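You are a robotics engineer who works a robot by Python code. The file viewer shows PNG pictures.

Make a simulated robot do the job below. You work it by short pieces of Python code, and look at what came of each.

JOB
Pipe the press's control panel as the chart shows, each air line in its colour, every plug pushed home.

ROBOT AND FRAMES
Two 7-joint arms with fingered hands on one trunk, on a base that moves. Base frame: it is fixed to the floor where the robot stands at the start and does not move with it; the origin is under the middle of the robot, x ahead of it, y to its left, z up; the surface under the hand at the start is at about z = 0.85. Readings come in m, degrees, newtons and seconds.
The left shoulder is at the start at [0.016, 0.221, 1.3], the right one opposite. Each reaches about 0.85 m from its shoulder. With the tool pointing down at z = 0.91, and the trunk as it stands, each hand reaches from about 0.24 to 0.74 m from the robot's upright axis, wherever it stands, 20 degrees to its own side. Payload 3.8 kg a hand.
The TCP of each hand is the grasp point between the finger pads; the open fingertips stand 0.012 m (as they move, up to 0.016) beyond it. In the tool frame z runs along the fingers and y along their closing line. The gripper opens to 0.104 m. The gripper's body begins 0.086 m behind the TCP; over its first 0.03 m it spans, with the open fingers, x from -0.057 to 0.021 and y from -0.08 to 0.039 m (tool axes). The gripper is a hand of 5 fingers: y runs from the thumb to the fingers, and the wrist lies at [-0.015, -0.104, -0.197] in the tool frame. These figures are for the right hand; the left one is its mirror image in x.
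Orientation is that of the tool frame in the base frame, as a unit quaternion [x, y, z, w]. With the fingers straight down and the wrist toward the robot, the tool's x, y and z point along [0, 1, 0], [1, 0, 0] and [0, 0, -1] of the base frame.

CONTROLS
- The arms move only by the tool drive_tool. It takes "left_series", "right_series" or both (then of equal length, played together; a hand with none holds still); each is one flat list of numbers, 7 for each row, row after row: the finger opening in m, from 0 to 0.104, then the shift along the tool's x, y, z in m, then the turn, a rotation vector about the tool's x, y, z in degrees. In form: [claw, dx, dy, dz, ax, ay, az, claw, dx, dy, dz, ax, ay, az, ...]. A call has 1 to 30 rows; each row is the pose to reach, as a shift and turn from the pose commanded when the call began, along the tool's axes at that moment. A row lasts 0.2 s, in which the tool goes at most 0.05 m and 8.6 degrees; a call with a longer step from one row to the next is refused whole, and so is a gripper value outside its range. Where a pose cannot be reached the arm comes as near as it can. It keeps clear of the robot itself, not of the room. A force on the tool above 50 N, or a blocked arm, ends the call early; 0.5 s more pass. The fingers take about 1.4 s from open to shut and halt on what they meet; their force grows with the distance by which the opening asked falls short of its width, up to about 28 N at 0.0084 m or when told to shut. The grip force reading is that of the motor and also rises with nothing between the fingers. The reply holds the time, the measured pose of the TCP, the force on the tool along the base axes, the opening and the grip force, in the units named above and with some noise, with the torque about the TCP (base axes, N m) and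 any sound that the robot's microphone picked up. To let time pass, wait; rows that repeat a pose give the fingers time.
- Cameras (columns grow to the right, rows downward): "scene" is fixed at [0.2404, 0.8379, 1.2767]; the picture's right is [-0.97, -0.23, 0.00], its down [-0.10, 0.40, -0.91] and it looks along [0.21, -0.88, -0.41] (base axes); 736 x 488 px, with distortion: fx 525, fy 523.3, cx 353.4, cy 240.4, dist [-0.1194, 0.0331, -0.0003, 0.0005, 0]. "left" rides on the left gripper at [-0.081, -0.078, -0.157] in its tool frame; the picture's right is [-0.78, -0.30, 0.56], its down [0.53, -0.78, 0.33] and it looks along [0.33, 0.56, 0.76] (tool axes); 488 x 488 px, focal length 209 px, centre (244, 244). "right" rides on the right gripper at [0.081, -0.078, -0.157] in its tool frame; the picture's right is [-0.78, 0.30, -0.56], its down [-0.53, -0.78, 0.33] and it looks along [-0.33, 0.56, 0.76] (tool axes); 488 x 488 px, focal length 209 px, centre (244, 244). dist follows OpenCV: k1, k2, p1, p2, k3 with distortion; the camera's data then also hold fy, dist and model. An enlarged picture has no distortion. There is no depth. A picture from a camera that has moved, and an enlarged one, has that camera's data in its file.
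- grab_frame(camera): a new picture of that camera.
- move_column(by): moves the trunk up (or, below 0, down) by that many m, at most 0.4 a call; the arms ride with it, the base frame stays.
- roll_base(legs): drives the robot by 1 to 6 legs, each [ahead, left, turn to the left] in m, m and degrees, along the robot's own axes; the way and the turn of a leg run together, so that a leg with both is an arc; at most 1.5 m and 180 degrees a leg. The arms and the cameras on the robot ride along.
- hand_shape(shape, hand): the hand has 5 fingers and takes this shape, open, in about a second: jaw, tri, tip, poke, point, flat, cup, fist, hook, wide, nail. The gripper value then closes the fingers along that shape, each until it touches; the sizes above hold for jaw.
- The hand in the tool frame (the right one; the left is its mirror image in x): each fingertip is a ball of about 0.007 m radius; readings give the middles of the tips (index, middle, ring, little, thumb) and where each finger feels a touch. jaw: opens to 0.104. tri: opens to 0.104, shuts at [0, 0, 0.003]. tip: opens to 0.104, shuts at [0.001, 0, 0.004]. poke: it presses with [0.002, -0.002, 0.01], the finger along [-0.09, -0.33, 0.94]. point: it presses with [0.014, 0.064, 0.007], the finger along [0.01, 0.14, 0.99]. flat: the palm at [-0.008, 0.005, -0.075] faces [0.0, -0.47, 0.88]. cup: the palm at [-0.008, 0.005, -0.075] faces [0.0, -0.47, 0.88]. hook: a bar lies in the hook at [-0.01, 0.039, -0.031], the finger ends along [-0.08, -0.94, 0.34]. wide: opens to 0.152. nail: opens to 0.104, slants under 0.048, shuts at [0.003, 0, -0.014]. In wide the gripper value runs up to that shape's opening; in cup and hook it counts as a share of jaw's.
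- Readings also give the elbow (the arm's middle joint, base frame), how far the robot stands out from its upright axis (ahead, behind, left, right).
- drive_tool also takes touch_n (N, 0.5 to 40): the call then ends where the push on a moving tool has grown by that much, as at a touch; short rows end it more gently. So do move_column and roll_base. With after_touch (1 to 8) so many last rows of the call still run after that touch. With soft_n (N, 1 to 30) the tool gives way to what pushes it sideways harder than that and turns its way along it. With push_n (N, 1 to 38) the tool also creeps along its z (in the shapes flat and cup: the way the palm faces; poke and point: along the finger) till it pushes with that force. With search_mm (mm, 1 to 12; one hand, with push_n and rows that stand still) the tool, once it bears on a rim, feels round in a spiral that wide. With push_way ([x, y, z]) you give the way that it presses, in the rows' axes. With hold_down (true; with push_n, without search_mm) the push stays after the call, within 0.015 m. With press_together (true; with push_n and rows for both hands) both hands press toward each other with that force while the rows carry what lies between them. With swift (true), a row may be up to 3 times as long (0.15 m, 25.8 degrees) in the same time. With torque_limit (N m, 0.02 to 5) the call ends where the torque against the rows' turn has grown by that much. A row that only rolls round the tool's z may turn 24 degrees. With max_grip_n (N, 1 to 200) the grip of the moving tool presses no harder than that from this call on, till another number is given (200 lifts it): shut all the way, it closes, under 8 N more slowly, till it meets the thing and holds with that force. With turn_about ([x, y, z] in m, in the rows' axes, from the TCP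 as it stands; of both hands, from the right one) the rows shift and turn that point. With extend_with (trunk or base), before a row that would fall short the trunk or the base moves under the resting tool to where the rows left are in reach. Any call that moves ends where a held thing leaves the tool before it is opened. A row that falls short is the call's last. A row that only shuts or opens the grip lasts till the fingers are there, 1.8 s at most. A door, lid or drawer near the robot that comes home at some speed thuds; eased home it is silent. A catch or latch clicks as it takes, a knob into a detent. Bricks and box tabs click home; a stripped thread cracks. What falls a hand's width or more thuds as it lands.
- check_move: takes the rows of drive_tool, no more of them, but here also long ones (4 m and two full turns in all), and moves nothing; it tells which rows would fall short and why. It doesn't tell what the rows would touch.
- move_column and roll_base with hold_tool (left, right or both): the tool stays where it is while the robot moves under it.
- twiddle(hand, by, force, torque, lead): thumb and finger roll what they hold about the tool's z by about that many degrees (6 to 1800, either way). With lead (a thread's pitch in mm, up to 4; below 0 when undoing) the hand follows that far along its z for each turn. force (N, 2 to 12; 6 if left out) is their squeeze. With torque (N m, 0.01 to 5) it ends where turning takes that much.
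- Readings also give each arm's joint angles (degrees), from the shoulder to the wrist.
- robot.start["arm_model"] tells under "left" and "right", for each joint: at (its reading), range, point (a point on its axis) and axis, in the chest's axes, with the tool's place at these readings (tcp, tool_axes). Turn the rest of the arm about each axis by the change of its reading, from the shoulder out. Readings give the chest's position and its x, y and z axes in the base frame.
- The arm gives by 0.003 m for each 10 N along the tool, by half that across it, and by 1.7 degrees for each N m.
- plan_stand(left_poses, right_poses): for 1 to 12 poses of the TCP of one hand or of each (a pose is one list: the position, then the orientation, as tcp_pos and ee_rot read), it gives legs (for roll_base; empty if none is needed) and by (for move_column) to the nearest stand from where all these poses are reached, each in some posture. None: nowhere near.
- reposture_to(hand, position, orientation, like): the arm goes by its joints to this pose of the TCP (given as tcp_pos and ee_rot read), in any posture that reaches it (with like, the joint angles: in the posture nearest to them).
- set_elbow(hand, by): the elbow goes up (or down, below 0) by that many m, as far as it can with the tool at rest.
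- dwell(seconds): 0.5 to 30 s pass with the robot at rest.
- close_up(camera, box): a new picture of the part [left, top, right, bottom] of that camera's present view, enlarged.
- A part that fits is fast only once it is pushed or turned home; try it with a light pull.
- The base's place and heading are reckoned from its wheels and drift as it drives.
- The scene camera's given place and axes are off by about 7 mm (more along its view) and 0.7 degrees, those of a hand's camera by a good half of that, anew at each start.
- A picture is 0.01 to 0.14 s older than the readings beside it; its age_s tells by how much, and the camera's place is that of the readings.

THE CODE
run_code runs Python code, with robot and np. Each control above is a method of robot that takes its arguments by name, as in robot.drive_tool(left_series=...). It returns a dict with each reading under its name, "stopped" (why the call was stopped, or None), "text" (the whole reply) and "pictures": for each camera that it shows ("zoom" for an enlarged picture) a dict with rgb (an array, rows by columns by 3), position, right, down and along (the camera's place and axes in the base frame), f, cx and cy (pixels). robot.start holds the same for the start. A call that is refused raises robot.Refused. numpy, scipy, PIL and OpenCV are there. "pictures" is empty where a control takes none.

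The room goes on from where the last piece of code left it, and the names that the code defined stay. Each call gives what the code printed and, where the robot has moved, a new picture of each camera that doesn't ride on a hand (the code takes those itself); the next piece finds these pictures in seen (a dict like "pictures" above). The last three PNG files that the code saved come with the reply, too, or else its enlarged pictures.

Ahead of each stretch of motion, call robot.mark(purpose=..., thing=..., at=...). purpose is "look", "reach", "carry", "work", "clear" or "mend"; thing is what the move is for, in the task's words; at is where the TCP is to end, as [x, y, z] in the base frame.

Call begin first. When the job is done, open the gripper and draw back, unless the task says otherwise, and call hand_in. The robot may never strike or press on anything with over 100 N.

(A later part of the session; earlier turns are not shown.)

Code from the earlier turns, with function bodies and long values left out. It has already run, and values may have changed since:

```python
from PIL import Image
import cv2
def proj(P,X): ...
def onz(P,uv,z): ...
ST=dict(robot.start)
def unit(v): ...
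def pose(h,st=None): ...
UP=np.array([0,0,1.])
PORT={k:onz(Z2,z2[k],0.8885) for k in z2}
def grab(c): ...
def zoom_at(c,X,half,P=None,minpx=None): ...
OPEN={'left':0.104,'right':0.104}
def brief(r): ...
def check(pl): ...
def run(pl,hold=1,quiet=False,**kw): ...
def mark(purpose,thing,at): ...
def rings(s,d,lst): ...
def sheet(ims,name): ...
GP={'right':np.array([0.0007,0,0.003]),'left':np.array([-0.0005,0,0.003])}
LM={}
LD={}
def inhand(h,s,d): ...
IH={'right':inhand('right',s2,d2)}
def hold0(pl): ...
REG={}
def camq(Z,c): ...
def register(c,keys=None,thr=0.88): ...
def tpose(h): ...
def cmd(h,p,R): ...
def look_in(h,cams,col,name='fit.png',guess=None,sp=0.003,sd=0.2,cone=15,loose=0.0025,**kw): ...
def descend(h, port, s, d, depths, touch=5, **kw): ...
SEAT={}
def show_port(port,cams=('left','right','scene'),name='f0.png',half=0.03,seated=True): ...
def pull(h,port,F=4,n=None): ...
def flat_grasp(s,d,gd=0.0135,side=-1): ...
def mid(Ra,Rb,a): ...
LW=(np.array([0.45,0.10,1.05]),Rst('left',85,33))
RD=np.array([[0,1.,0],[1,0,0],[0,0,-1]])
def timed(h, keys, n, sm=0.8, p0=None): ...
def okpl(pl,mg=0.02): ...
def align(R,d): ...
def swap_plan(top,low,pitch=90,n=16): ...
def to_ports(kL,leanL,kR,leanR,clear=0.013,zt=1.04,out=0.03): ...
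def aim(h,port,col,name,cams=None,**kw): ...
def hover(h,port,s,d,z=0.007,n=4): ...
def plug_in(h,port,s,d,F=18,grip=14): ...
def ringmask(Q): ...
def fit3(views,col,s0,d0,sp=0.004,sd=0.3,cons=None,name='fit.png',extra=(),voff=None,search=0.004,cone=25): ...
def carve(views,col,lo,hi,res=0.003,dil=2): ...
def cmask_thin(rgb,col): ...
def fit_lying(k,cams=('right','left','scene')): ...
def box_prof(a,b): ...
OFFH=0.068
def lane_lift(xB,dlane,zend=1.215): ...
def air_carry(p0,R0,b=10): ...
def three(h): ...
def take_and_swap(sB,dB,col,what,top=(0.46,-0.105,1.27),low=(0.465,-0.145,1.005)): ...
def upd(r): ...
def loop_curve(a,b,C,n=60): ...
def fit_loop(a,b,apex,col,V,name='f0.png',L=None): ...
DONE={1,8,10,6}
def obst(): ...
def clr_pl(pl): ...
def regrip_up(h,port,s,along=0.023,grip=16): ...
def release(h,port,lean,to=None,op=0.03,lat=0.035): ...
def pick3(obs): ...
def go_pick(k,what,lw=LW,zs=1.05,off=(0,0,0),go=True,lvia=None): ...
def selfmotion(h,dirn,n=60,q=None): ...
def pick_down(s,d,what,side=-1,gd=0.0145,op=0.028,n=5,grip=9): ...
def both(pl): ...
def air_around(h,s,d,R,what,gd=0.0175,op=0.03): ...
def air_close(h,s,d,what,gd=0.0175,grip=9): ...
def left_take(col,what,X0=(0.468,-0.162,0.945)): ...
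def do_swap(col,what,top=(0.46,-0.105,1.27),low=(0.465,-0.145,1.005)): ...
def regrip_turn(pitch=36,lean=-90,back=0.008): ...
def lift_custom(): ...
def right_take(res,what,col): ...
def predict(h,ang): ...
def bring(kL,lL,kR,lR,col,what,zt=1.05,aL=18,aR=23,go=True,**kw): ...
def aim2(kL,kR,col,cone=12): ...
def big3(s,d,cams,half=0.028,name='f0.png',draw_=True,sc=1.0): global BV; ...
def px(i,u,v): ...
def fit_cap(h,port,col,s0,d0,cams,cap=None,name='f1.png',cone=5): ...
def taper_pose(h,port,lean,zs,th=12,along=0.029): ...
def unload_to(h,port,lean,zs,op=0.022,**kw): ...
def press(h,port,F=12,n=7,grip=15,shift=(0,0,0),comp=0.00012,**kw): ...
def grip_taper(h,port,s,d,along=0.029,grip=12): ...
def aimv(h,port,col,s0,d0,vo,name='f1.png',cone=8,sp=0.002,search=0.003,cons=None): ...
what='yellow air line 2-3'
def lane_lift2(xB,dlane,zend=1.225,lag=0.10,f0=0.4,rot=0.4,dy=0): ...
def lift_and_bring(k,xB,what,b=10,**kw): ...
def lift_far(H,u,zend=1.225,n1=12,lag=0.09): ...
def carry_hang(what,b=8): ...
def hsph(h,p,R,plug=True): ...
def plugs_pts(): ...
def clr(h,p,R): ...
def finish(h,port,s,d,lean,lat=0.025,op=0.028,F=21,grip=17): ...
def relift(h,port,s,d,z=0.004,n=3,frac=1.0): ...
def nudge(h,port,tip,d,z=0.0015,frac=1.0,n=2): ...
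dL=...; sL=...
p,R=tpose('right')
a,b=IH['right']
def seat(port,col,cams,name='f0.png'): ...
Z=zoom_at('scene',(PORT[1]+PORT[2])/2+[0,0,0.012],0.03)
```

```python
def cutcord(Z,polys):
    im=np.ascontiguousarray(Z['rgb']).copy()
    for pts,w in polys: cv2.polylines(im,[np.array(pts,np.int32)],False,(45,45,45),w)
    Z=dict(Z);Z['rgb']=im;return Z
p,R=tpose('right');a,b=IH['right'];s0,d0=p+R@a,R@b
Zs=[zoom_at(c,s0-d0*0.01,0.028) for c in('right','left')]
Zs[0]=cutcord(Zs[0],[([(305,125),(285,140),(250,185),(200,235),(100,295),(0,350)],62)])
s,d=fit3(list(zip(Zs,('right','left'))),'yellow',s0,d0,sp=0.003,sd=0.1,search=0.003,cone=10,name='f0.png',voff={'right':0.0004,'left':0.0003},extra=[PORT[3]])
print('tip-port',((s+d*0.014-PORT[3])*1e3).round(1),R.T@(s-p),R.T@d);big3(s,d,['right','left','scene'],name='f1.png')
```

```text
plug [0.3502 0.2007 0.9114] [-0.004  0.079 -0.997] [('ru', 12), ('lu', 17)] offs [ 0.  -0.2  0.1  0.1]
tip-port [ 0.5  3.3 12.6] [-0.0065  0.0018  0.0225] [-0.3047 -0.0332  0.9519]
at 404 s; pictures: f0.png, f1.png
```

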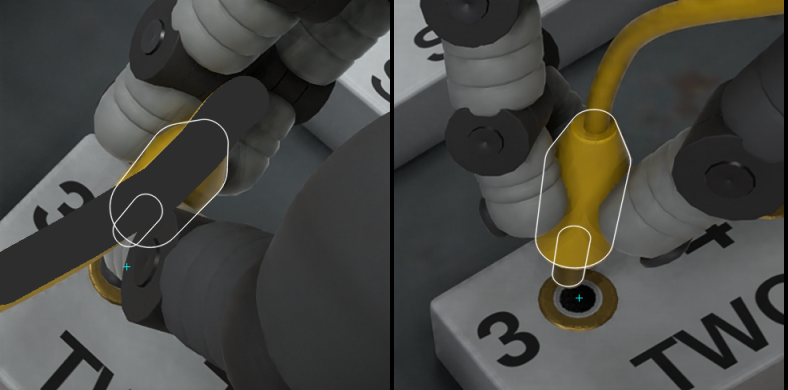

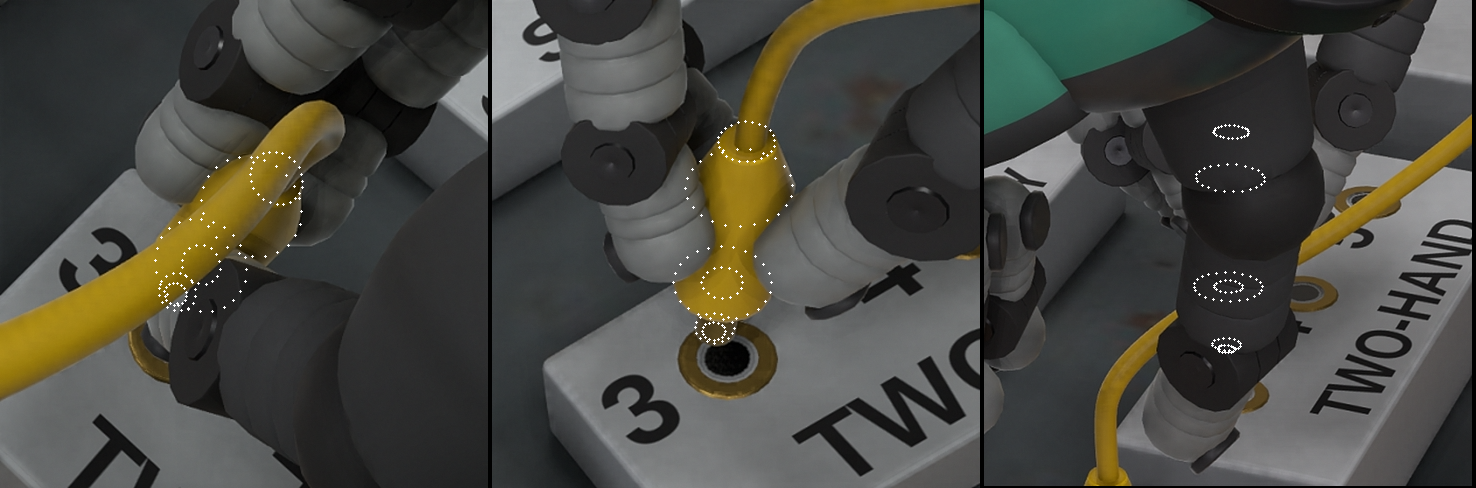

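```python
IH['right']=(R.T@(s-p),R.T@d)
pl={'right':hover('right',3,s,d,0.003)}
if okpl(pl):
    mark('carry',what,pl['right'][0][-1][0]);r=run(pl,hold=1)
    register('left');register('right');p,R=tpose('right');a,b=IH['right'];s0,d0=p+R@a,R@b;print(((s0+d0*0.014-PORT[3])*1e3).round(1),d0);big3(s0,d0,['right','left','scene'],name='f1.png')
```

```text
gap (0.041, 3, 8, 8) steps {'right': (np.float64(0.004), np.float64(1.7))}
4 rows: every row is in reach
t 404.7 stopped: None
  left [0.3525, 0.3177, 0.958] F [0.6, -0.8, 0.3] T [-0.01, -0.01, -0.03] open 0.0265 0.0 q [39.4, 92.8, -59.8, 138.4, 57.9, -36.2, 47.0] elb [0.0451, 0.6196, 1.2507]
  right [0.345, 0.2006, 0.9259] F [0.5, -0.5, -0.8] T [0.01, -0.03, 0.0] open 0.0064 11.1 q [31.4, 22.1, -65.7, 123.3, 9.3, -79.6, 68.8] elb [0.1703, -0.1946, 1.0132]
  extra {'right_touch': [[0.0047, 0.0066, 0.0032], [-0.0063, 0.0077, 0.0045], None, None, [-0.0004, -0.0054, 0.0023]], "right joints allow a turn about the tool's z of": [50.0, -240.0]}
left ports [14, 15, 16, 18] max err mm 0.05 tcp true-read mm [ 0.3  0.4 -0.1]
right ports [5, 7] max err mm 0.01 tcp true-read mm [ 0.  -3.9  1.8]
[-2.2 -0.7  5.5] [ 0.0003 -0.0021 -1.    ]
at 405 s; pictures: scene, f1.png
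```

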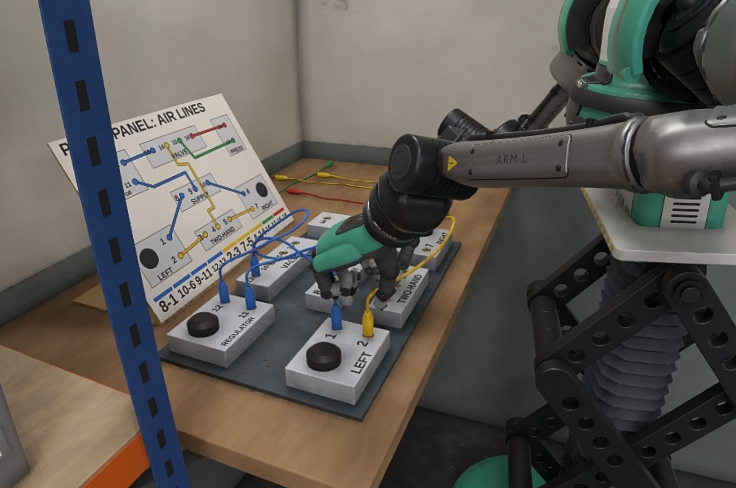

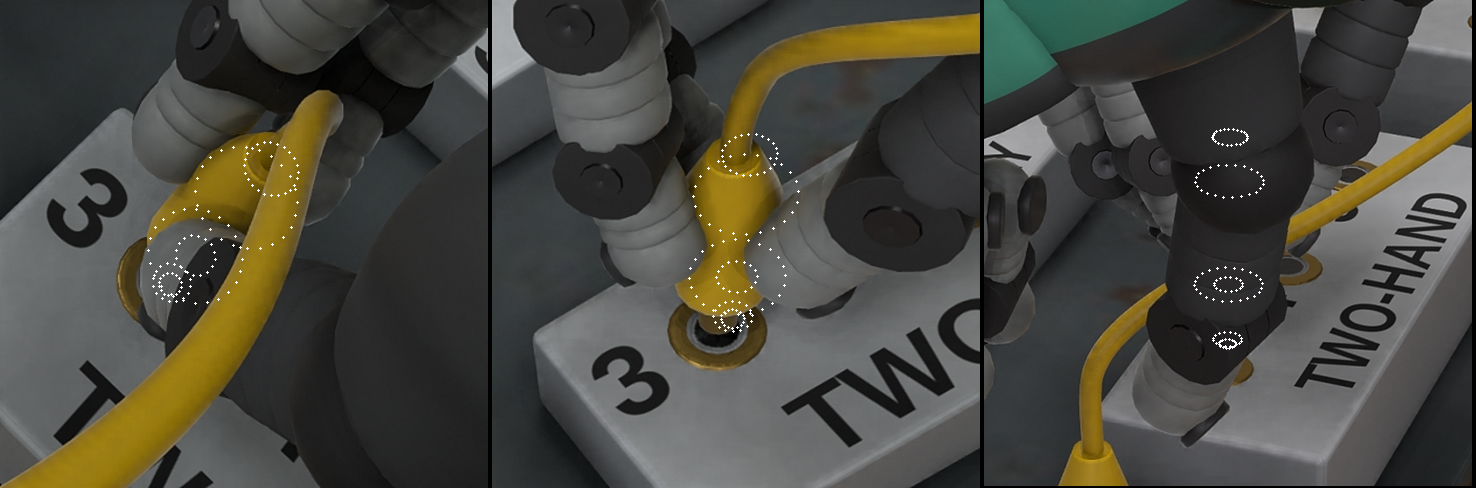

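```python
Zs=[zoom_at(c,s0-d0*0.01,0.028) for c in('right','left')]
Zs[0]=cutcord(Zs[0],[([(322,108),(300,160),(285,220),(260,290),(215,355),(130,425),(20,490)],58)])
s,d=fit3(list(zip(Zs,('right','left'))),'yellow',s0+[0.002,0.001,-0.001],d0,sp=0.002,sd=0.06,search=0.003,cone=6,name='f0.png',voff={'right':0.001,'left':0.0002},extra=[PORT[3]])
print('tip-port',((s+d*0.014-PORT[3])*1e3).round(1),R.T@(s-p),R.T@d)
for z in(0.002,0.003,0.004,0.005): print(z,((onz(*px(1,718,319),PORT[3][2]+z)-onz(*px(1,717,336),PORT[3][2]))*1e3).round(1))
```

```text
plug [0.3484 0.1991 0.9029] [-0.032  0.01  -0.999] [('ru', 18), ('lu', 8)] offs [ 0.6 -0.1 -0.   0. ]
tip-port [-1.6  0.8  4.1] [-0.006   0.003   0.0242] [-0.286  -0.0622  0.9562]
0.002 [ 1.5 -1.6  2. ]
0.003 [ 1.1 -1.2  3. ]
0.004 [ 0.8 -0.8  4. ]
0.005 [ 0.4 -0.4  5. ]
at 405 s; pictures: f0.png
```

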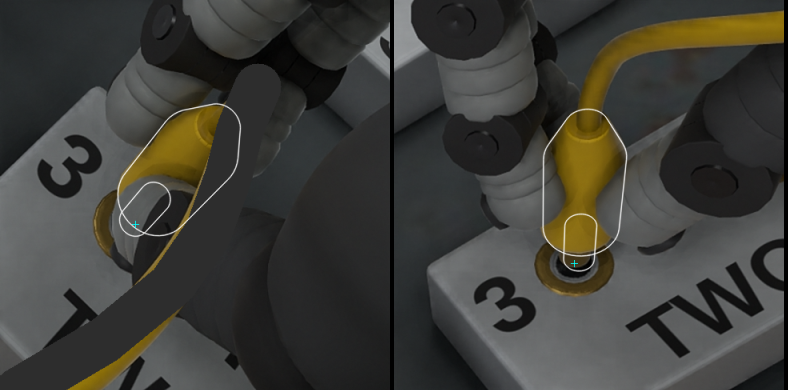

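```python
def tipview(h,port,cams,half=0.016,name='f1.png'):
    global BV
    BV=[];ims=[]
    for c in cams:
        Z=zoom_at(c,PORT[port]+[0,0,0.003],half,minpx=10)
        if Z is None: continue
        Q=camq(Z,c);im=np.ascontiguousarray(Z['rgb']).copy();c0=0
        for z,col in[(0,(0,255,255))]:
            for X in rings(PORT[port]+[0,0,z],np.array([0,0,-1.]),[(0,0.0075)]):
                uv=proj(Q,X)-.5;cv2.circle(im,(int(round(uv[0])),int(round(uv[1]))),1,col,-1)
        if im.shape[1]>520:
            c0=int(np.clip(proj(Q,PORT[port])[0]-244,0,im.shape[1]-488));im=im[:,c0:c0+488]
        uv=proj(Q,PORT[port]);print(c,'hole px',round(uv[0]-c0+492*len(BV)),round(uv[1]),'px/mm %.1f'%(Q['f']/((PORT[port]-Q['position'])@Q['along'])/1e3),'elev %.0f'%np.degrees(np.arcsin(unit(Q['position']-PORT[port])[2])))
        BV.append((Q,c0));ims.append(np.clip(im.astype(float)*1.4,0,255).astype(np.uint8))
    sheet(ims,name)
tip=PORT[3]+np.array([0.0008,-0.0008,0.0037])
pl={'right':nudge('right',3,tip,unit([0,0,-1]),z=0.0013)};mark('carry',what,pl['right'][0][-1][0]);r=run(pl,hold=1,quiet=True);print(r['right_tcp_pos'],r['right_force'])
register('left');register('right');tipview('right',3,['right','left'])
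```

```text
[0.3444, 0.2019, 0.9229] [0.0, -0.2, 0.1]
left ports [14, 15, 16, 18] max err mm 0.05 tcp true-read mm [0.2 0.4 0.1]
right ports [5, 7] max err mm 0.02 tcp true-read mm [ 0.4 -2.9  1.2]
right hole px 187 243 px/mm 14.5 elev 67
left hole px 743 265 px/mm 13.3 elev 62
at 405 s; pictures: scene, f1.png
```

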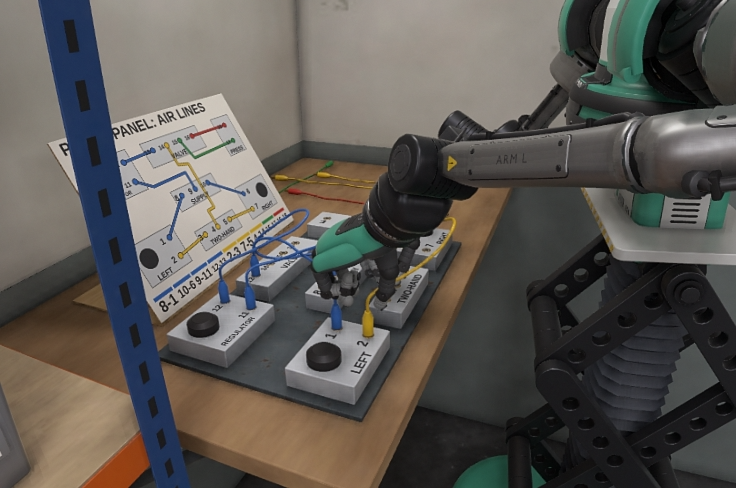

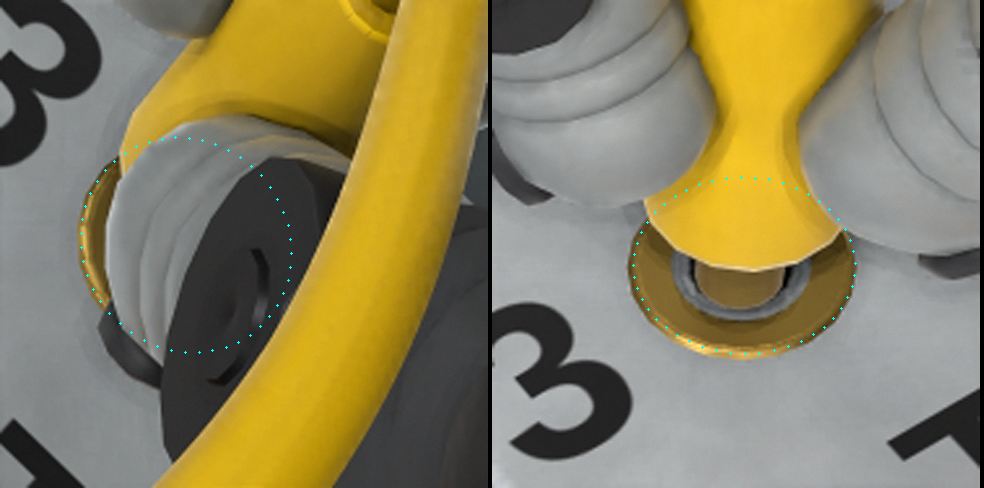

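```python
def insert(h,port,off,lean,d=(0,0,-1),lat=0.025,op=0.028,F=21,grip=17,rel=True):
    d=unit(d);tip=PORT[port]+np.array(off)*1e-3;s=tip-d*0.014;z=off[2]*1e-3
    zs=[max(0.0006,z*0.7),max(0.0002,z*0.3),-0.0012,-0.003,-0.005,-0.007,-0.009]
    r=descend(h,port,s,d,zs,touch=4.5,quiet=True);ab=pose(h)[0][2]-SEAT[h];print('   F',r[h+'_force'],'stop',bool(r['stopped']))
    if ab>0.0112: print('NOT IN');return False
    r=press(h,port,F=F,n=9,grip=grip,quiet=True,comp=0.0001);print('   F',r[h+'_force'],r.get('heard'),r.get(h+'_touch'),r[h+'_opening'])
    if 'snap' not in str(r.get('heard')): print('NO SNAP');return False
    r=pull(h,port)
    if r[h+'_force'][2]>-1.5: print('PULL?');return False
    if rel: release(h,port,lean,lat=lat,op=op)
    DONE.add(port);print('DONE',port);return True
ok=insert('right',3,(-0.5,0.6,1.0),-78)
register('left');register('right');show_port(3,name='f0.png')
```

```text
above seat mm 8.0
   F [0.7, -0.4, 0.5] stop True
   above seat mm -5.3
   F [0.8, -4.0, 17.7] snap [[0.0061, 0.0056, 0.0022], [-0.0053, 0.0098, 0.007], None, None, [0.0011, -0.0015, 0.0024]] 0.0056
pull: F [2.4, -3.4, -2.5] rose mm 3.3 stopped None None
DONE 3
left ports [4, 14, 15, 16] max err mm 0.03 tcp true-read mm [0.  0.4 0.3]
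right ports [7] max err mm 0.00 tcp true-read mm [ 0.3 -0.7  0.5]
at 413 s; pictures: scene, f0.png
```

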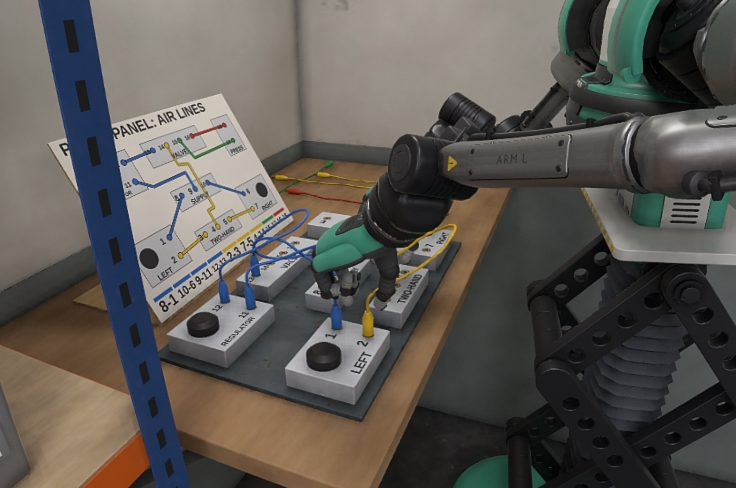

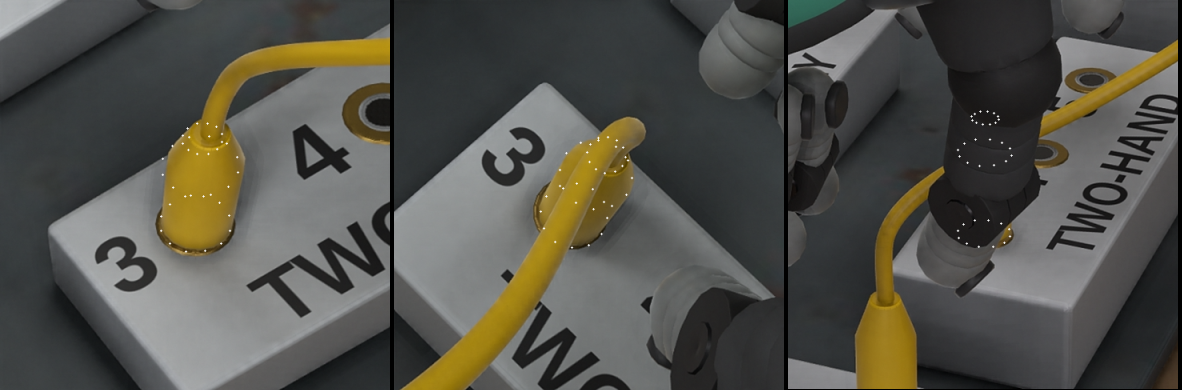

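```python
seat(2,'yellow',['scene','left']);seat(11,'blue',['scene'],name=None);seat(12,'blue',['scene'],name=None);seat(1,'blue',['scene'],name=None);seat(2,'yellow',['scene'],name=None)
ims=[]
for k in(1,2,11,12):
    Z=zoom_at('scene',PORT[k]+[0,0,0.004],0.012,minpx=8);Q=camq(Z,'scene');uv=proj(Q,PORT[k]);c0=int(uv[0]-170);ims.append(np.ascontiguousarray(Z['rgb'][:,c0:c0+340]))
sheet(ims,'f1.png')
```

```text
plug [0.3555 0.2888 0.8863] [-0.014 -0.033 -0.999] [('su', 49), ('lu', 19)] offs [ 0.1 -0.  -0.   0. ]
port 2 shoulder above ring mm 1.5
plug [0.5303 0.2593 0.8855] [-0.019 -0.042 -0.999] [('sb', 71)] offs [-0. -0.]
port 11 shoulder above ring mm 0.7
plug [0.5747 0.2518 0.8852] [-0.007 -0.031 -1.   ] [('sb', 52)] offs [-0. -0.]
port 12 shoulder above ring mm 0.4
plug [0.3992 0.2814 0.8857] [-0.022 -0.015 -1.   ] [('sb', 74), ('sp', 0)] offs [-0. -0.]
port 1 shoulder above ring mm 0.9
plug [0.3555 0.2886 0.8856] [-0.025  0.008 -1.   ] [('su', 49)] offs [ 0.1 -0. ]
port 2 shoulder above ring mm 0.7
at 413 s; pictures: f0.png, f1.png
```

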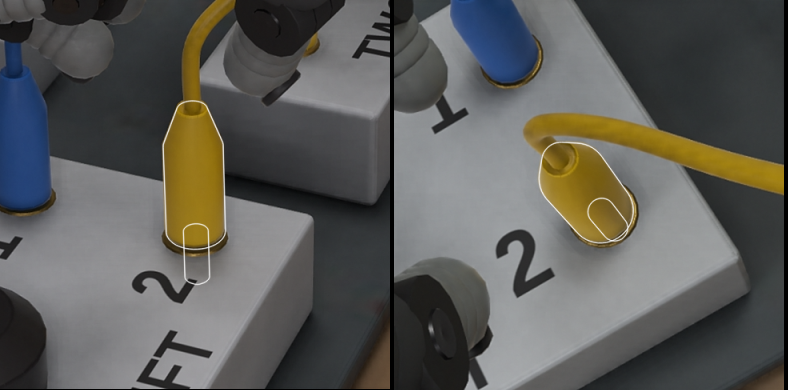

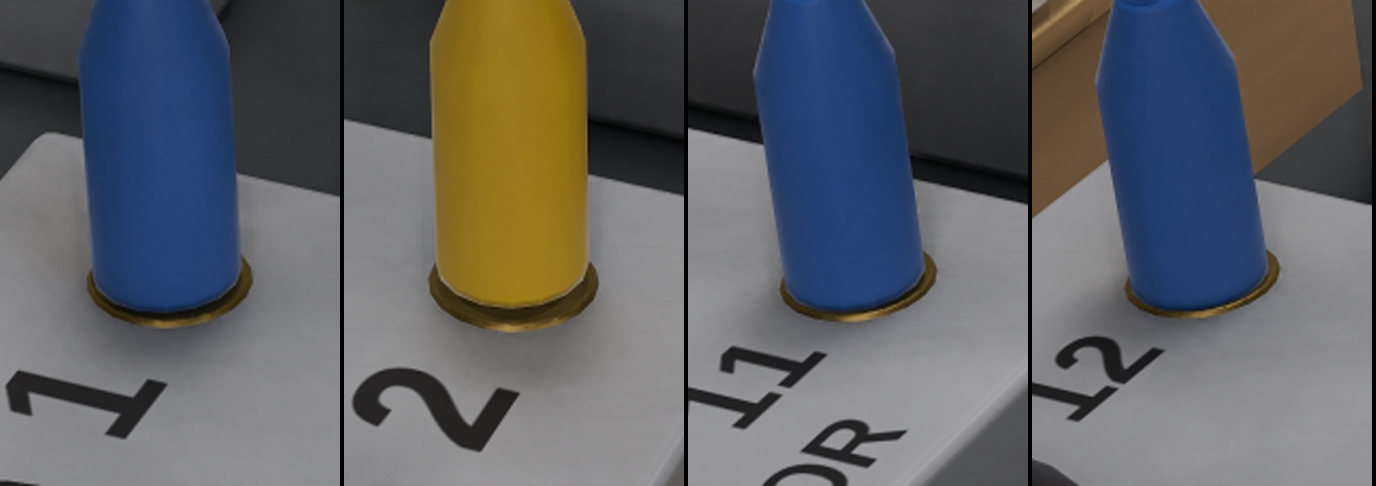

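```python
V=[camq(zoom_at('scene',[0.31,0.23,0.96],0.1),'scene'),camq(grab('right'),'right'),camq(grab('left'),'left')]
X=fit_loop(2,3,(0.25,0.22,1.0),'yellow',V,L=0.315)
print(pose('right'),ST['right_joint angles'])
```

```text
(2, 3) len 0.316 cost 26.8 [[0.346, 0.286, 0.949], [0.284, 0.257, 0.982], [0.264, 0.239, 1.004], [0.257, 0.212, 1.007], [0.291, 0.195, 0.996]]
(array([0.3469, 0.1744, 0.9458]), array([[-0.2067,  0.9778, -0.0343],
       [ 0.929 ,  0.2071,  0.3068],
       [ 0.3071,  0.0315, -0.9512]])) [30.9, 25.8, -61.8, 128.2, 12.7, -81.4, 66.8]
at 413 s; pictures: f0.png
```

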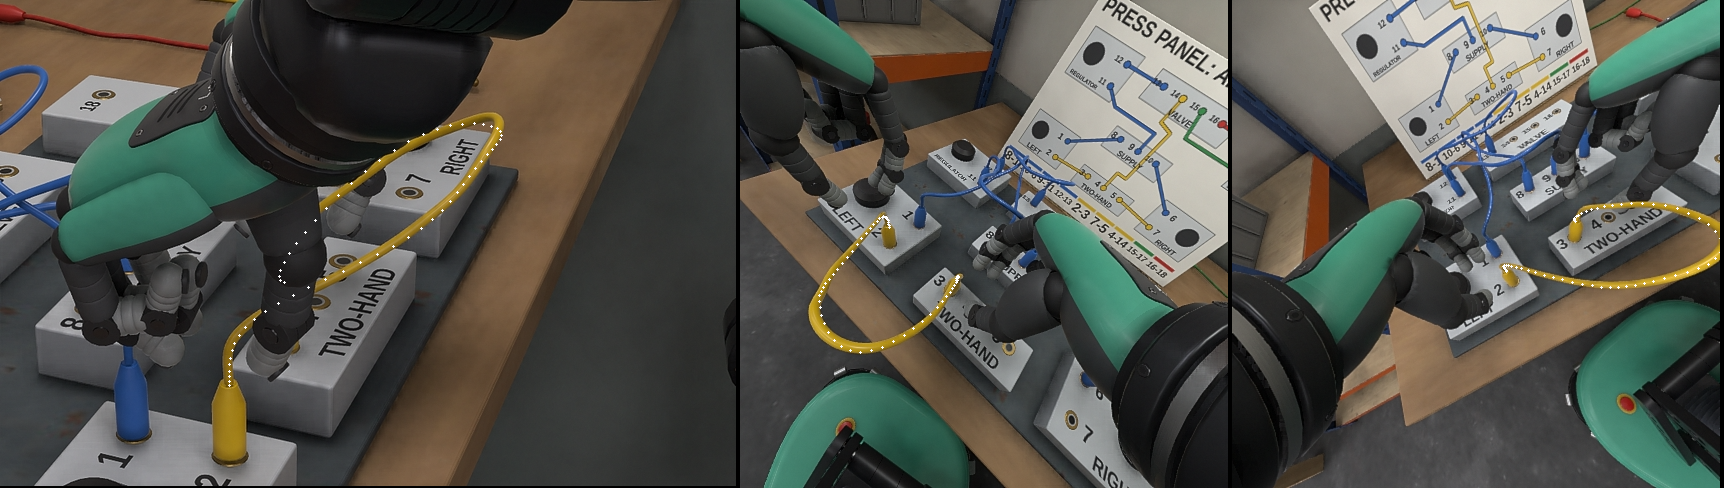

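```python
h='left';pt,Rt,ih=taper_pose(h,2,76,PORT[2][2]+0.0015,th=14,along=0.0275);pc,Rc=cmd(h,pt,Rt);p,R=pose(h);l=np.r_[np.cos(np.radians(90)),np.sin(np.radians(90)),0]
pl={h:timed(h,[(2,pc+l*0.016+UP*0.02,mid(R,Rc,0.6),0.024),(4,pc+l*0.002+UP*0.003,Rc,0.022),(5,pc,Rc,0.022)],5,sm=0.5)}
if okpl(pl):
    mark('reach','plug in port 2',pc);r=run(pl,hold=0,quiet=True);register('left')
    sL,dL=aimv('left',2,'yellow',PORT[2]+[0,0,0.0015],unit([-0.015,-0.03,-1]),{'left':0.0004,'scene':0.0003 if 'left' in REG else 0.002},cone=3,sp=0.001,search=0.003,name='f1.png')
    p,R=pose(h);pt,Rt=tpose(h);c=sL-dL*0.0245;dv=c-(pt+Rt@[0,0.0005,0.003]);print(dv*1e3)
    if np.linalg.norm(dv)<0.006:
        mark('work','press plug home in port 2',p+dv);r=run({h:([(p+dv,R)]*3,[0.02,0,0])},hold=0,max_grip_n=12);SEAT[h]=pose(h)[0][2]-0.001
        r=press(h,2,F=14,n=6,grip=14,comp=0.0001)
        p,R=pose(h);f=UP*0.007;ps=[(p+f*0.7,R),(p+f,R)]+[(p+f+l*a+UP*b,R) for a,b in[(0.002,0.002),(0.009,0.009),(0.018,0.021),(0.024,0.034),(0.025,0.042)]]
        mark('clear','plug in port 2',ps[-1][0]);run({h:(ps,[0.012]+[0.024]*6)},hold=0,quiet=True)
        register('left');seat(2,'yellow',['scene','left'])
```

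```text
gap (0.034, 4, 8, 8) steps {'left': (np.float64(0.014), np.float64(0.6))}
5 rows: every row is in reach
left ports [4] max err mm 0.01 tcp true-read mm [ 0.8 -0.4  0.5]
plug [0.3549 0.2914 0.8881] [-0.088  0.138 -0.986] [('lu', 14), ('su', 30)] offs [-0.4 -0.4  0.2  0. ]
(array([ 0.0082, -0.0001,  0.0247]), array([ 0.3449, -0.1148,  0.9316])) tip-port mm [ -2.1   4.6 -10.5] tilt 9.4
[ 2.1938 -0.4906  1.1662]
t 417.2 stopped: None
  left [0.3557, 0.2879, 0.9153] F [-0.3, -1.5, 1.2] T [0.03, -0.04, -0.01] open 0.0026 12.3 q [35.5, 82.7, -62.6, 135.8, 41.2, -40.1, 58.4] elb [0.0717, 0.6135, 1.205]
  right [0.3458, 0.1754, 0.9456] F [-0.3, -1.1, 0.3] T [0.0, 0.03, -0.02] open 0.0282 0.0 q [30.9, 25.7, -61.8, 128.2, 12.8, -81.5, 66.8] elb [0.1646, -0.2179, 1.0152]
  extra {'left_mean force': [0.12, -0.69, 0.81], 'left_touch': [[-0.0024, -0.0015, 0.0026], [0.0074, 0.0038, 0.0049], None, None, [0.0009, -0.008, 0.0028]], 'right_mean force': [-0.29, 0.12, 0.16], "left joints allow a turn about the tool's z of": [10.0, -120.0]}
t 418.5 stopped: None
  left [0.3565, 0.2872, 0.9128] F [0.2, -0.6, 13.7] T [0.05, -0.04, 0.0] open 0.003 14.0 q [34.8, 82.5, -62.9, 135.4, 39.5, -39.3, 59.0] elb [0.0708, 0.6142, 1.2028]
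  right [0.3457, 0.1751, 0.9465] F [-0.4, 0.4, 0.3] T [0.0, 0.0, -0.02] open 0.0282 0.1 q [30.9, 25.7, -61.8, 128.2, 12.8, -81.5, 66.8] elb [0.1646, -0.2179, 1.0152]
  extra {'left_touch': [[-0.0028, -0.0035, 0.0015], [0.008, 0.0038, 0.0032], None, None, [0.0011, -0.0082, 0.0017]], "left joints allow a turn about the tool's z of": [10.0, -120.0]}
   above seat mm -1.5
left ports [4, 14, 15, 16] max err mm 0.04 tcp true-read mm [-0.2 -0.7  0.1]
plug [0.3556 0.2888 0.8846] [-0.043 -0.025 -0.999] [('su', 45), ('lu', 18)] offs [ 0.1  0.  -0.1 -0. ]
port 2 shoulder above ring mm -0.3
at 421 s; pictures: scene, f1.png, f0.png
```

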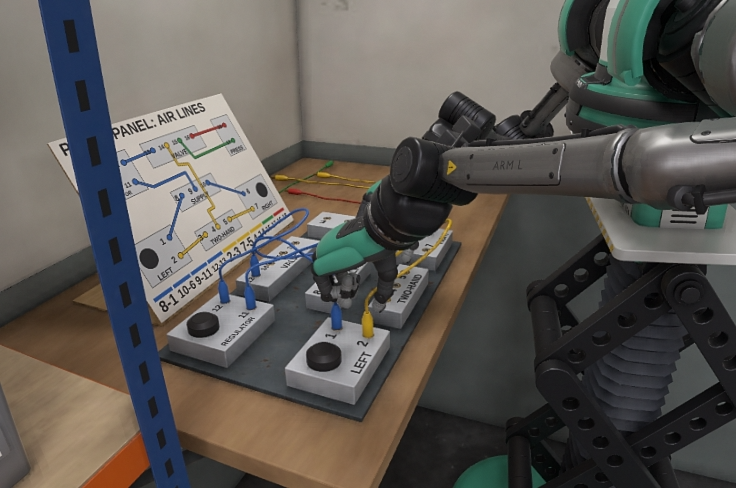

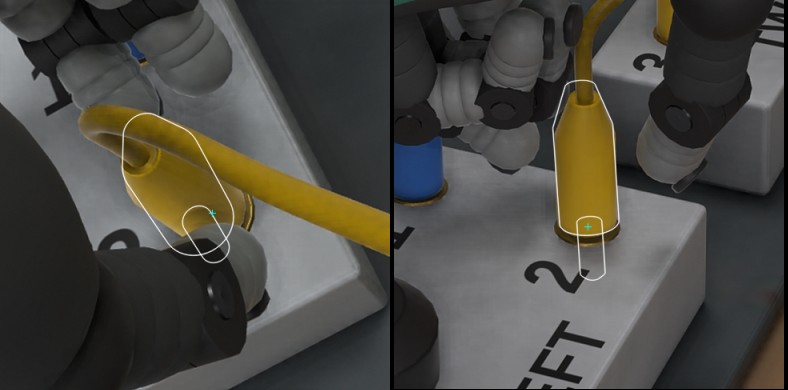

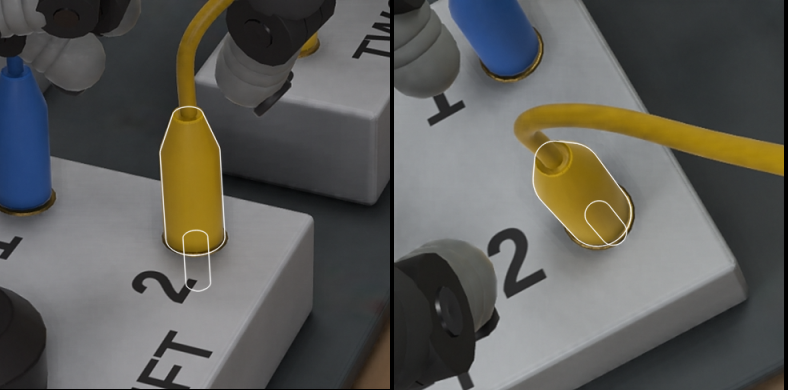

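```python
what='yellow air line 7-5'
mark('clear','yellow air line 2-3',pose('right')[0]+[0,0,0.06]);r=upd(robot.move_column(by=0.06));brief(r);print(r['chest position'],r['trunk travel left (down, up)'])
LM['Y2n']=np.array([0.3669,-0.3679,0.856]);LM['Y3n']=np.array([0.2636,-0.3846,0.856])
LW2=(np.array([0.46,0.1,1.075]),LW[1])
go_pick('Y2n',what,lw=LW2,go=False,zs=1.11)
```

```text
t 422.3 stopped: None
  left [0.3555, 0.3135, 1.0139] F [-0.2, 0.6, -0.2] T [0.0, -0.02, 0.0] open 0.0238 0.0 q [23.1, 88.8, -45.6, 136.3, 54.4, -38.6, 50.1] elb [0.0424, 0.6178, 1.2979]
  right [0.348, 0.1758, 1.0067] F [0.6, -0.2, 0.5] T [-0.02, -0.01, 0.01] open 0.0282 0.0 q [14.3, 15.1, -48.8, 126.1, 5.9, -83.0, 50.0] elb [0.1004, -0.1675, 1.0367]
[-0.0257, 0.1065, 1.3129] [-0.383, 0.073]
(0.052, 0, 8, 8) wall 0.141 {'right': (0.045, 15, [0.303, 0.194, 0.987], 'plugs 0.097', 0), 'left': (0.061, 8, [0.405, 0.223, 0.998], 'plugs 0.151', 10)}
18 rows: every row is in reach
at 422 s; pictures: scene
```

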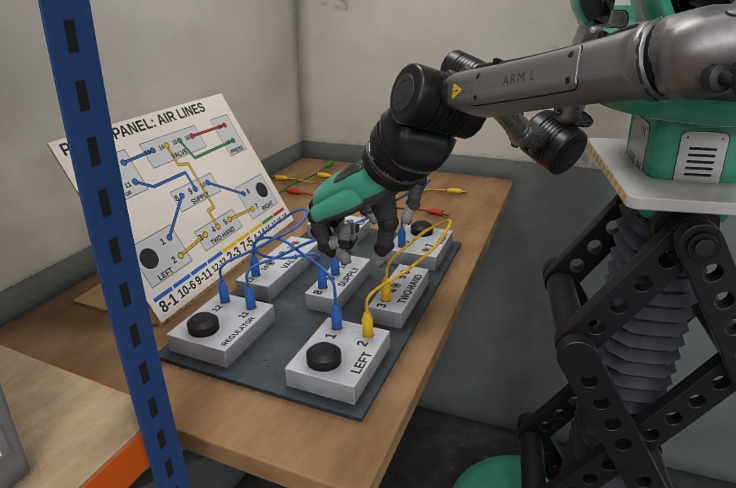

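```python
if go_pick('Y2n',what,lw=LW2,zs=1.11):
    s,d=fit_lying('Y2n',cams=('right',));inhand('right',s,d)
    pg,Rg=flat_grasp(s,d,0.0135);print(check({'right':([(np.r_[pg[:2],0.857],Rg)],[0.03])}));print(okpl(lane_lift2(0.58,-LD['Y2n'],rot=0.0)),okpl(lane_lift2(0.58,-LD['Y2n'],rot=0.4)))
```

```text
(0.052, 0, 8, 8) wall 0.141 {'right': (0.045, 15, [0.303, 0.194, 0.987], 'plugs 0.097', 0), 'left': (0.061, 8, [0.405, 0.223, 0.998], 'plugs 0.151', 10)}
18 rows: every row is in reach
t 426.5 stopped: None
  left [0.46, 0.1001, 1.0745] F [0.5, 0.2, 0.1] T [0.0, -0.02, 0.0] open 0.0368 0.0 q [40.4, 37.5, -48.9, 117.7, 41.2, -64.4, 66.7] elb [0.1857, 0.4876, 1.1341]
  right [0.3773, -0.3705, 0.8904] F [0.4, 0.9, 0.1] T [-0.01, 0.02, -0.02] open 0.0313 0.0 q [0.6, 26.1, 6.0, 99.6, -11.0, -100.6, 86.5] elb [0.0422, -0.2465, 1.0528]
  extra {"left joints allow a turn about the tool's z of": [210.0, -120.0], "right joints allow a turn about the tool's z of": [130.0, -260.0]}
plug [ 0.369  -0.365   0.8579] [-0.995  0.102 -0.002] [('ru', 58)] offs [ 0. -0.]
in hand right [-0.0089 -0.0047  0.0324] [-1.    -0.02  -0.004] angle -90.2
1 rows: every row is in reach
True
gap (0.31, 0, 10, 0) steps {'right': (np.float64(0.034), np.float64(0.0))}
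19 rows: every row is in reach
gap (0.31, 0, 10, 0) steps {'right': (np.float64(0.034), np.float64(3.2))}
19 rows: every row is in reach
True True
at 426 s; pictures: scene, fit.png
```

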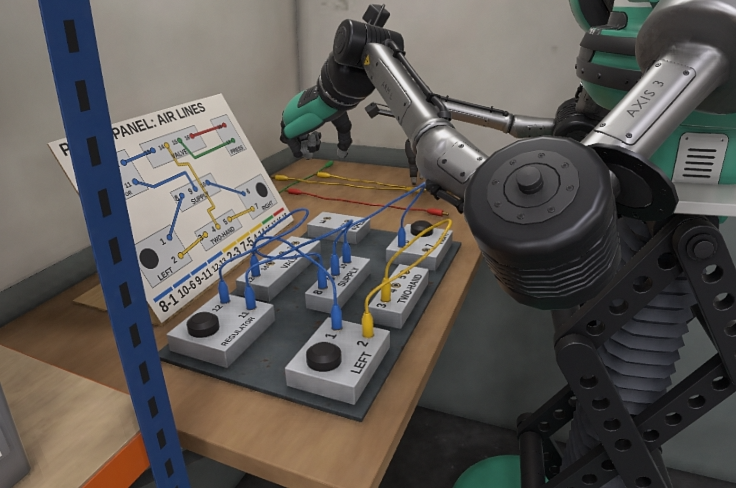

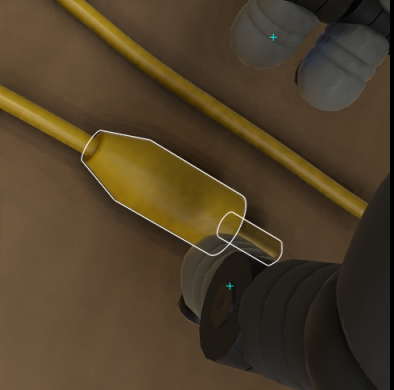

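```python
def lateral(s,d,col,side=-1):
    Z=zoom_at('right',s-d*0.012,0.05);Q=camq(Z,'right');pg,Rg=flat_grasp(s,d,0.0135,side);m=np.zeros(Z['rgb'].shape[:2],np.uint8)
    for c in('yellow','red','green','blue'): m|=cmask_thin(Z['rgb'],c)
    for x in(-0.009,0,0.009):
        ys=np.arange(-0.04,0.04,0.0005);X=pg+x*Rg[:,0]+ys[:,None]*Rg[:,1];X[:,2]=s[2]-0.0047;uv=np.clip(proj(Q,X).astype(int),0,487);v=m[uv[:,1],uv[:,0]].astype(int)
        e=np.flatnonzero(np.diff(np.r_[0,v,0]));print(x,(np.r_[ys,0.04][e]*1e3).round(1))
    Image.fromarray(Z['rgb']).save('f0.png')
lateral(s,d,'yellow')
```

```text
-0.009 [-5.5 -1.5  0.   0.5  1.   9.5 21.5 23.  24.  26. ]
0 [-5.5  9.5 22.  23.5 24.  26. ]
0.009 [-5.5  2.   2.5  9.  22.5 24.  24.5 26. ]
at 426 s; pictures: f0.png
```

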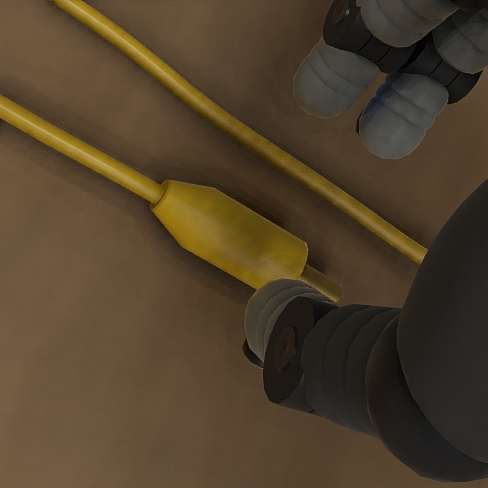

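```python
R0=pose('right')[1];s1=s+R0@[-0.0006,-0.0032,0]
r=pick_down(s1,d,what,gd=0.0135,grip=15,op=0.021);print(r['right_fingertips'])
s2,d2=look_in('right',['right'],'yellow',cone=8)
```

```text
None [0.3844, -0.3606, 0.8671] [0.3, 0.1, -0.4]
t 430.4 stopped: None
  left [0.4598, 0.1005, 1.0746] F [-0.8, -0.5, -0.6] T [0.01, 0.01, 0.0] open 0.0368 0.0 q [40.3, 37.5, -48.8, 117.7, 41.2, -64.3, 66.7] elb [0.1835, 0.4884, 1.1345]
  right [0.3859, -0.361, 0.8625] F [0.3, 0.1, 2.9] T [0.01, 0.02, -0.01] open 0.0085 15.1 q [2.7, 24.0, 3.4, 94.0, -13.2, -97.9, 89.1] elb [0.0508, -0.2351, 1.0455]
  extra {'left_mean force': [0.0, -0.04, -0.17], 'right_mean force': [-0.06, 0.11, 1.59], 'right_touch': [[0.007, 0.0071, 0.0039], [-0.0097, 0.0074, 0.004], None, None, [-0.0004, -0.0064, 0.0034]], "right joints allow a turn about the tool's z of": [120.0, -100.0]}
[[0.0079, 0.0123, 0.004], [-0.0096, 0.0132, 0.0039], [-0.0259, -0.0066, -0.0606], [-0.0362, -0.0079, -0.0674], [-0.0005, -0.011, 0.0029]]
plug [ 0.3755 -0.3617  0.862 ] [-0.992  0.122  0.013] [('ru', 17)] offs [ 0. -0.]
  in hand right [-0.0102  0.0017  0.0005] [-1.    -0.024 -0.013] angle -90.8 touch along/radial [(np.float64(-17.4), np.float64(5.9)), (np.float64(-0.7), np.float64(6.7)), (np.float64(-9.7), np.float64(8.8))]
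at 430 s; pictures: scene, fit.png
```

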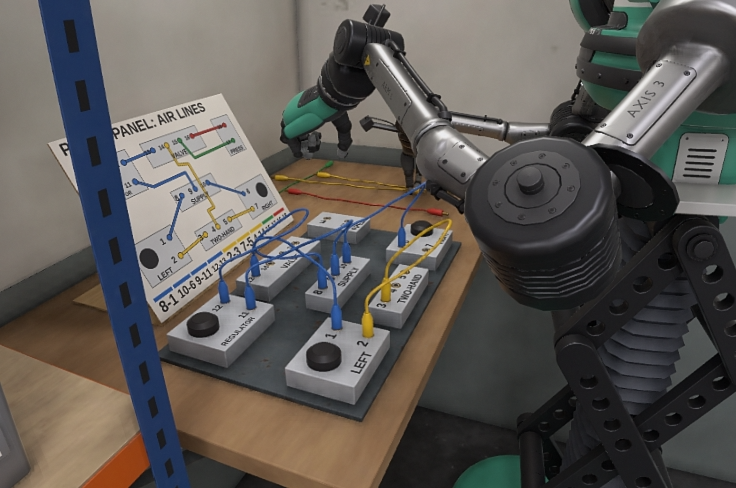

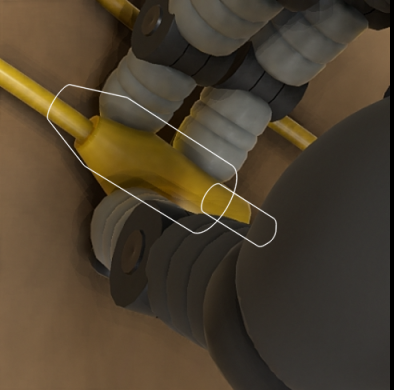

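```python
def air_close(h,s,d,what,gd=0.0175,grip=10):
    p0,R=pose(h);pg=s-d*gd-R@(GP[h]+[0,-0.001,0]);print('correct mm',((pg-p0)*1e3).round(1));n=1 if np.linalg.norm(pg-p0)<0.004 else 2
    ps=[(p0+(pg-p0)*(i+1)/n,R) for i in range(n)]+[(pg,R)]*3
    mark('reach',what,pg);r=run({h:(ps,[OPEN[h]-0.003]*n+[0,0,0])},hold=0,max_grip_n=grip)
    p,R=pose(h);IH[h]=(R.T@(s-p),R.T@d);return r
def lane_lift2(xB,dlane,zend=1.225,lag=0.10,f0=0.35,rot=0.4,dy=0):
    r0=pose('right');u=unit([dlane[0],dlane[1],0]);p0=r0[0];h0=p0+r0[1][:,0]*OFFH;h1=p0+u*(xB-p0[0])/u[0]+[0,dy,0];a1=1-lag/np.linalg.norm(h1-h0)
    def K(i,a,z,b):
        R=mid(r0[1],RD,rot*b);return (i,np.r_[(h0+(h1-h0)*a-R[:,0]*OFFH)[:2],z],R,0)
    return hold0({'right':timed('right',[(1,p0+[0,0,0.005],r0[1],0),(2,p0+[0,0,0.018],r0[1],0),K(5,a1*f0,0.955,0.12),K(12,a1,1.158,0.6),K(16,1,1.175,0.9),K(20,1,zend,1),K(21,1,zend+0.002,1)],21,sm=1.0)})
res=None
if lift_and_bring('Y2n',0.58,what,b=10,rot=0.3):
    if left_take('yellow',what,X0=(0.467,-0.16,0.945)): res=do_swap('yellow',what)
```

```text
gap (0.297, 0, 10, 0) steps {'right': (np.float64(0.029), np.float64(2.1))}
21 rows: every row is in reach
None [0.5199, -0.403, 1.2261] [58.1, 16.6, 16.4, 82.8, -31.3, -109.1, 24.0] [[0.0069, 0.0077, 0.0039], [-0.0085, 0.0065, 0.005], None, None, [-0.0009, -0.0057, 0.0039]] 0.0082
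gap (0.173, 14, 8, 10) steps {'right': (np.float64(0.021), np.float64(5.3)), 'left': (np.float64(0.033), np.float64(0.1))}
15 rows: every row is in reach
t 440.4 stopped: None
  left [0.4683, -0.0981, 0.9633] F [0.2, -1.1, -0.9] T [-0.02, -0.03, 0.01] open 0.0368 0.0 q [40.3, 2.4, -63.4, 82.4, 16.1, -54.6, 74.5] elb [0.2113, 0.3171, 1.0955]
  right [0.4618, -0.2254, 1.2713] F [0.5, -0.4, -0.7] T [0.0, 0.01, -0.03] open 0.0076 15.2 q [65.6, 71.4, -33.6, 112.0, 73.0, -92.1, 31.4] elb [0.1244, -0.3903, 1.2877]
  extra {'right_touch': [[0.0065, 0.0065, 0.0038], [-0.0086, 0.0072, 0.0036], None, None, [-0.0012, -0.0067, 0.0042]], "left joints allow a turn about the tool's z of": [40.0, -50.0], "right joints allow a turn about the tool's z of": [130.0, -110.0]}
settle [[469.0, -161.0, 947.0], [469.0, -161.0, 946.0]]
plug [ 0.4683 -0.1611  0.9333] [ 0.003 -0.03  -1.   ] [('lu', 51), ('su', 64), ('ru', 33)] offs [ 0.  -0.  -0.4  0.2 -2.2 -0.4]
plug [ 0.4687 -0.1616  0.9325] [-0.005 -0.024 -1.   ] [('lu', 35), ('su', 88)] offs [-0.   0.  -0.4 -0.6]
correct mm [-2.2  2.  -0.7]
t 444.4 stopped: None
  left [0.4703, -0.1569, 0.9516] F [-0.1, -0.6, -0.3] T [0.01, -0.02, 0.0] open 0.0069 8.0 q [49.8, -4.8, -75.6, 69.5, 17.9, -47.3, 87.0] elb [0.2354, 0.2758, 1.1268]
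  right [0.462, -0.2255, 1.2712] F [0.4, 0.5, 0.4] T [-0.04, 0.03, 0.01] open 0.0076 15.4 q [66.0, 71.5, -34.0, 112.0, 73.1, -91.9, 31.5] elb [0.1262, -0.3872, 1.2873]
  extra {'left_mean force': [-0.05, -0.21, -0.14], 'left_touch': [[-0.0055, 0.0057, 0.0023], [0.0046, 0.0062, 0.0072], None, None, [0.0001, -0.0056, 0.0028]], 'right_mean force': [-0.18, 0.13, -0.37], 'right_touch': [[0.0075, 0.0073, 0.004], [-0.0076, 0.007, 0.0046], None, None, [-0.0013, -0.0061, 0.0047]], "left joints allow a turn about the tool's z of": [90.0, -30.0]}
[0.305 0.305 0.206]
gap (0.127, 1, 8, 10) steps {'right': (np.float64(0.024), np.float64(7.6)), 'left': (np.float64(0.031), np.float64(1.7))}
16 rows: every row is in reach
after swap None [[-0.0071, 0.0061, 0.0035], [0.0052, 0.0074, 0.0088], None, None, [0.0008, -0.0064, 0.003]] 0.0065 [[0.0073, 0.006, 0.0038], [-0.0076, 0.0065, 0.0041], None, None, [-0.0013, -0.0065, 0.0039]]
gap (0.091, 10, 10, 8) steps {'right': (np.float64(0.001), np.float64(7.5)), 'left': (np.float64(0.0), np.float64(0.0))}
11 rows: every row is in reach
t 451.8 stopped: None
  left [0.4582, -0.1071, 1.2722] F [0.0, 0.7, 0.1] T [0.01, 0.0, 0.01] open 0.0065 9.9 q [85.7, -2.4, -62.4, 85.4, 49.8, -86.3, 80.6] elb [0.3053, 0.2937, 1.3004]
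  right [0.466, -0.1539, 1.008] F [0.5, 0.0, 0.5] T [0.03, 0.02, -0.03] open 0.0336 0.2 q [14.1, 75.2, -30.6, 107.7, 89.8, -31.2, 25.7] elb [0.0605, -0.3922, 1.232]
  extra {'left_touch': [[-0.0059, 0.0065, 0.0032], [0.0053, 0.007, 0.0081], None, None, [-0.0006, -0.0061, 0.0033]], "left joints allow a turn about the tool's z of": [130.0, -60.0], "right joints allow a turn about the tool's z of": [160.0, 0.0]}
settle [[466.0, -147.0, 1005.0], [466.0, -147.0, 1005.0]]
plug [ 0.4664 -0.1445  0.9889] [-0.048  0.196 -0.979] [('ru', 45), ('su', 88), ('lu', 41)] offs [-0.  -0.   1.3 -0.2  2.1 -0.2]
in hand right [0.0037 0.0012 0.0051] [-0.419 -0.049  0.907] angle -24.8
at 452 s; pictures: scene, f0.png, f1.png, f2.png
```

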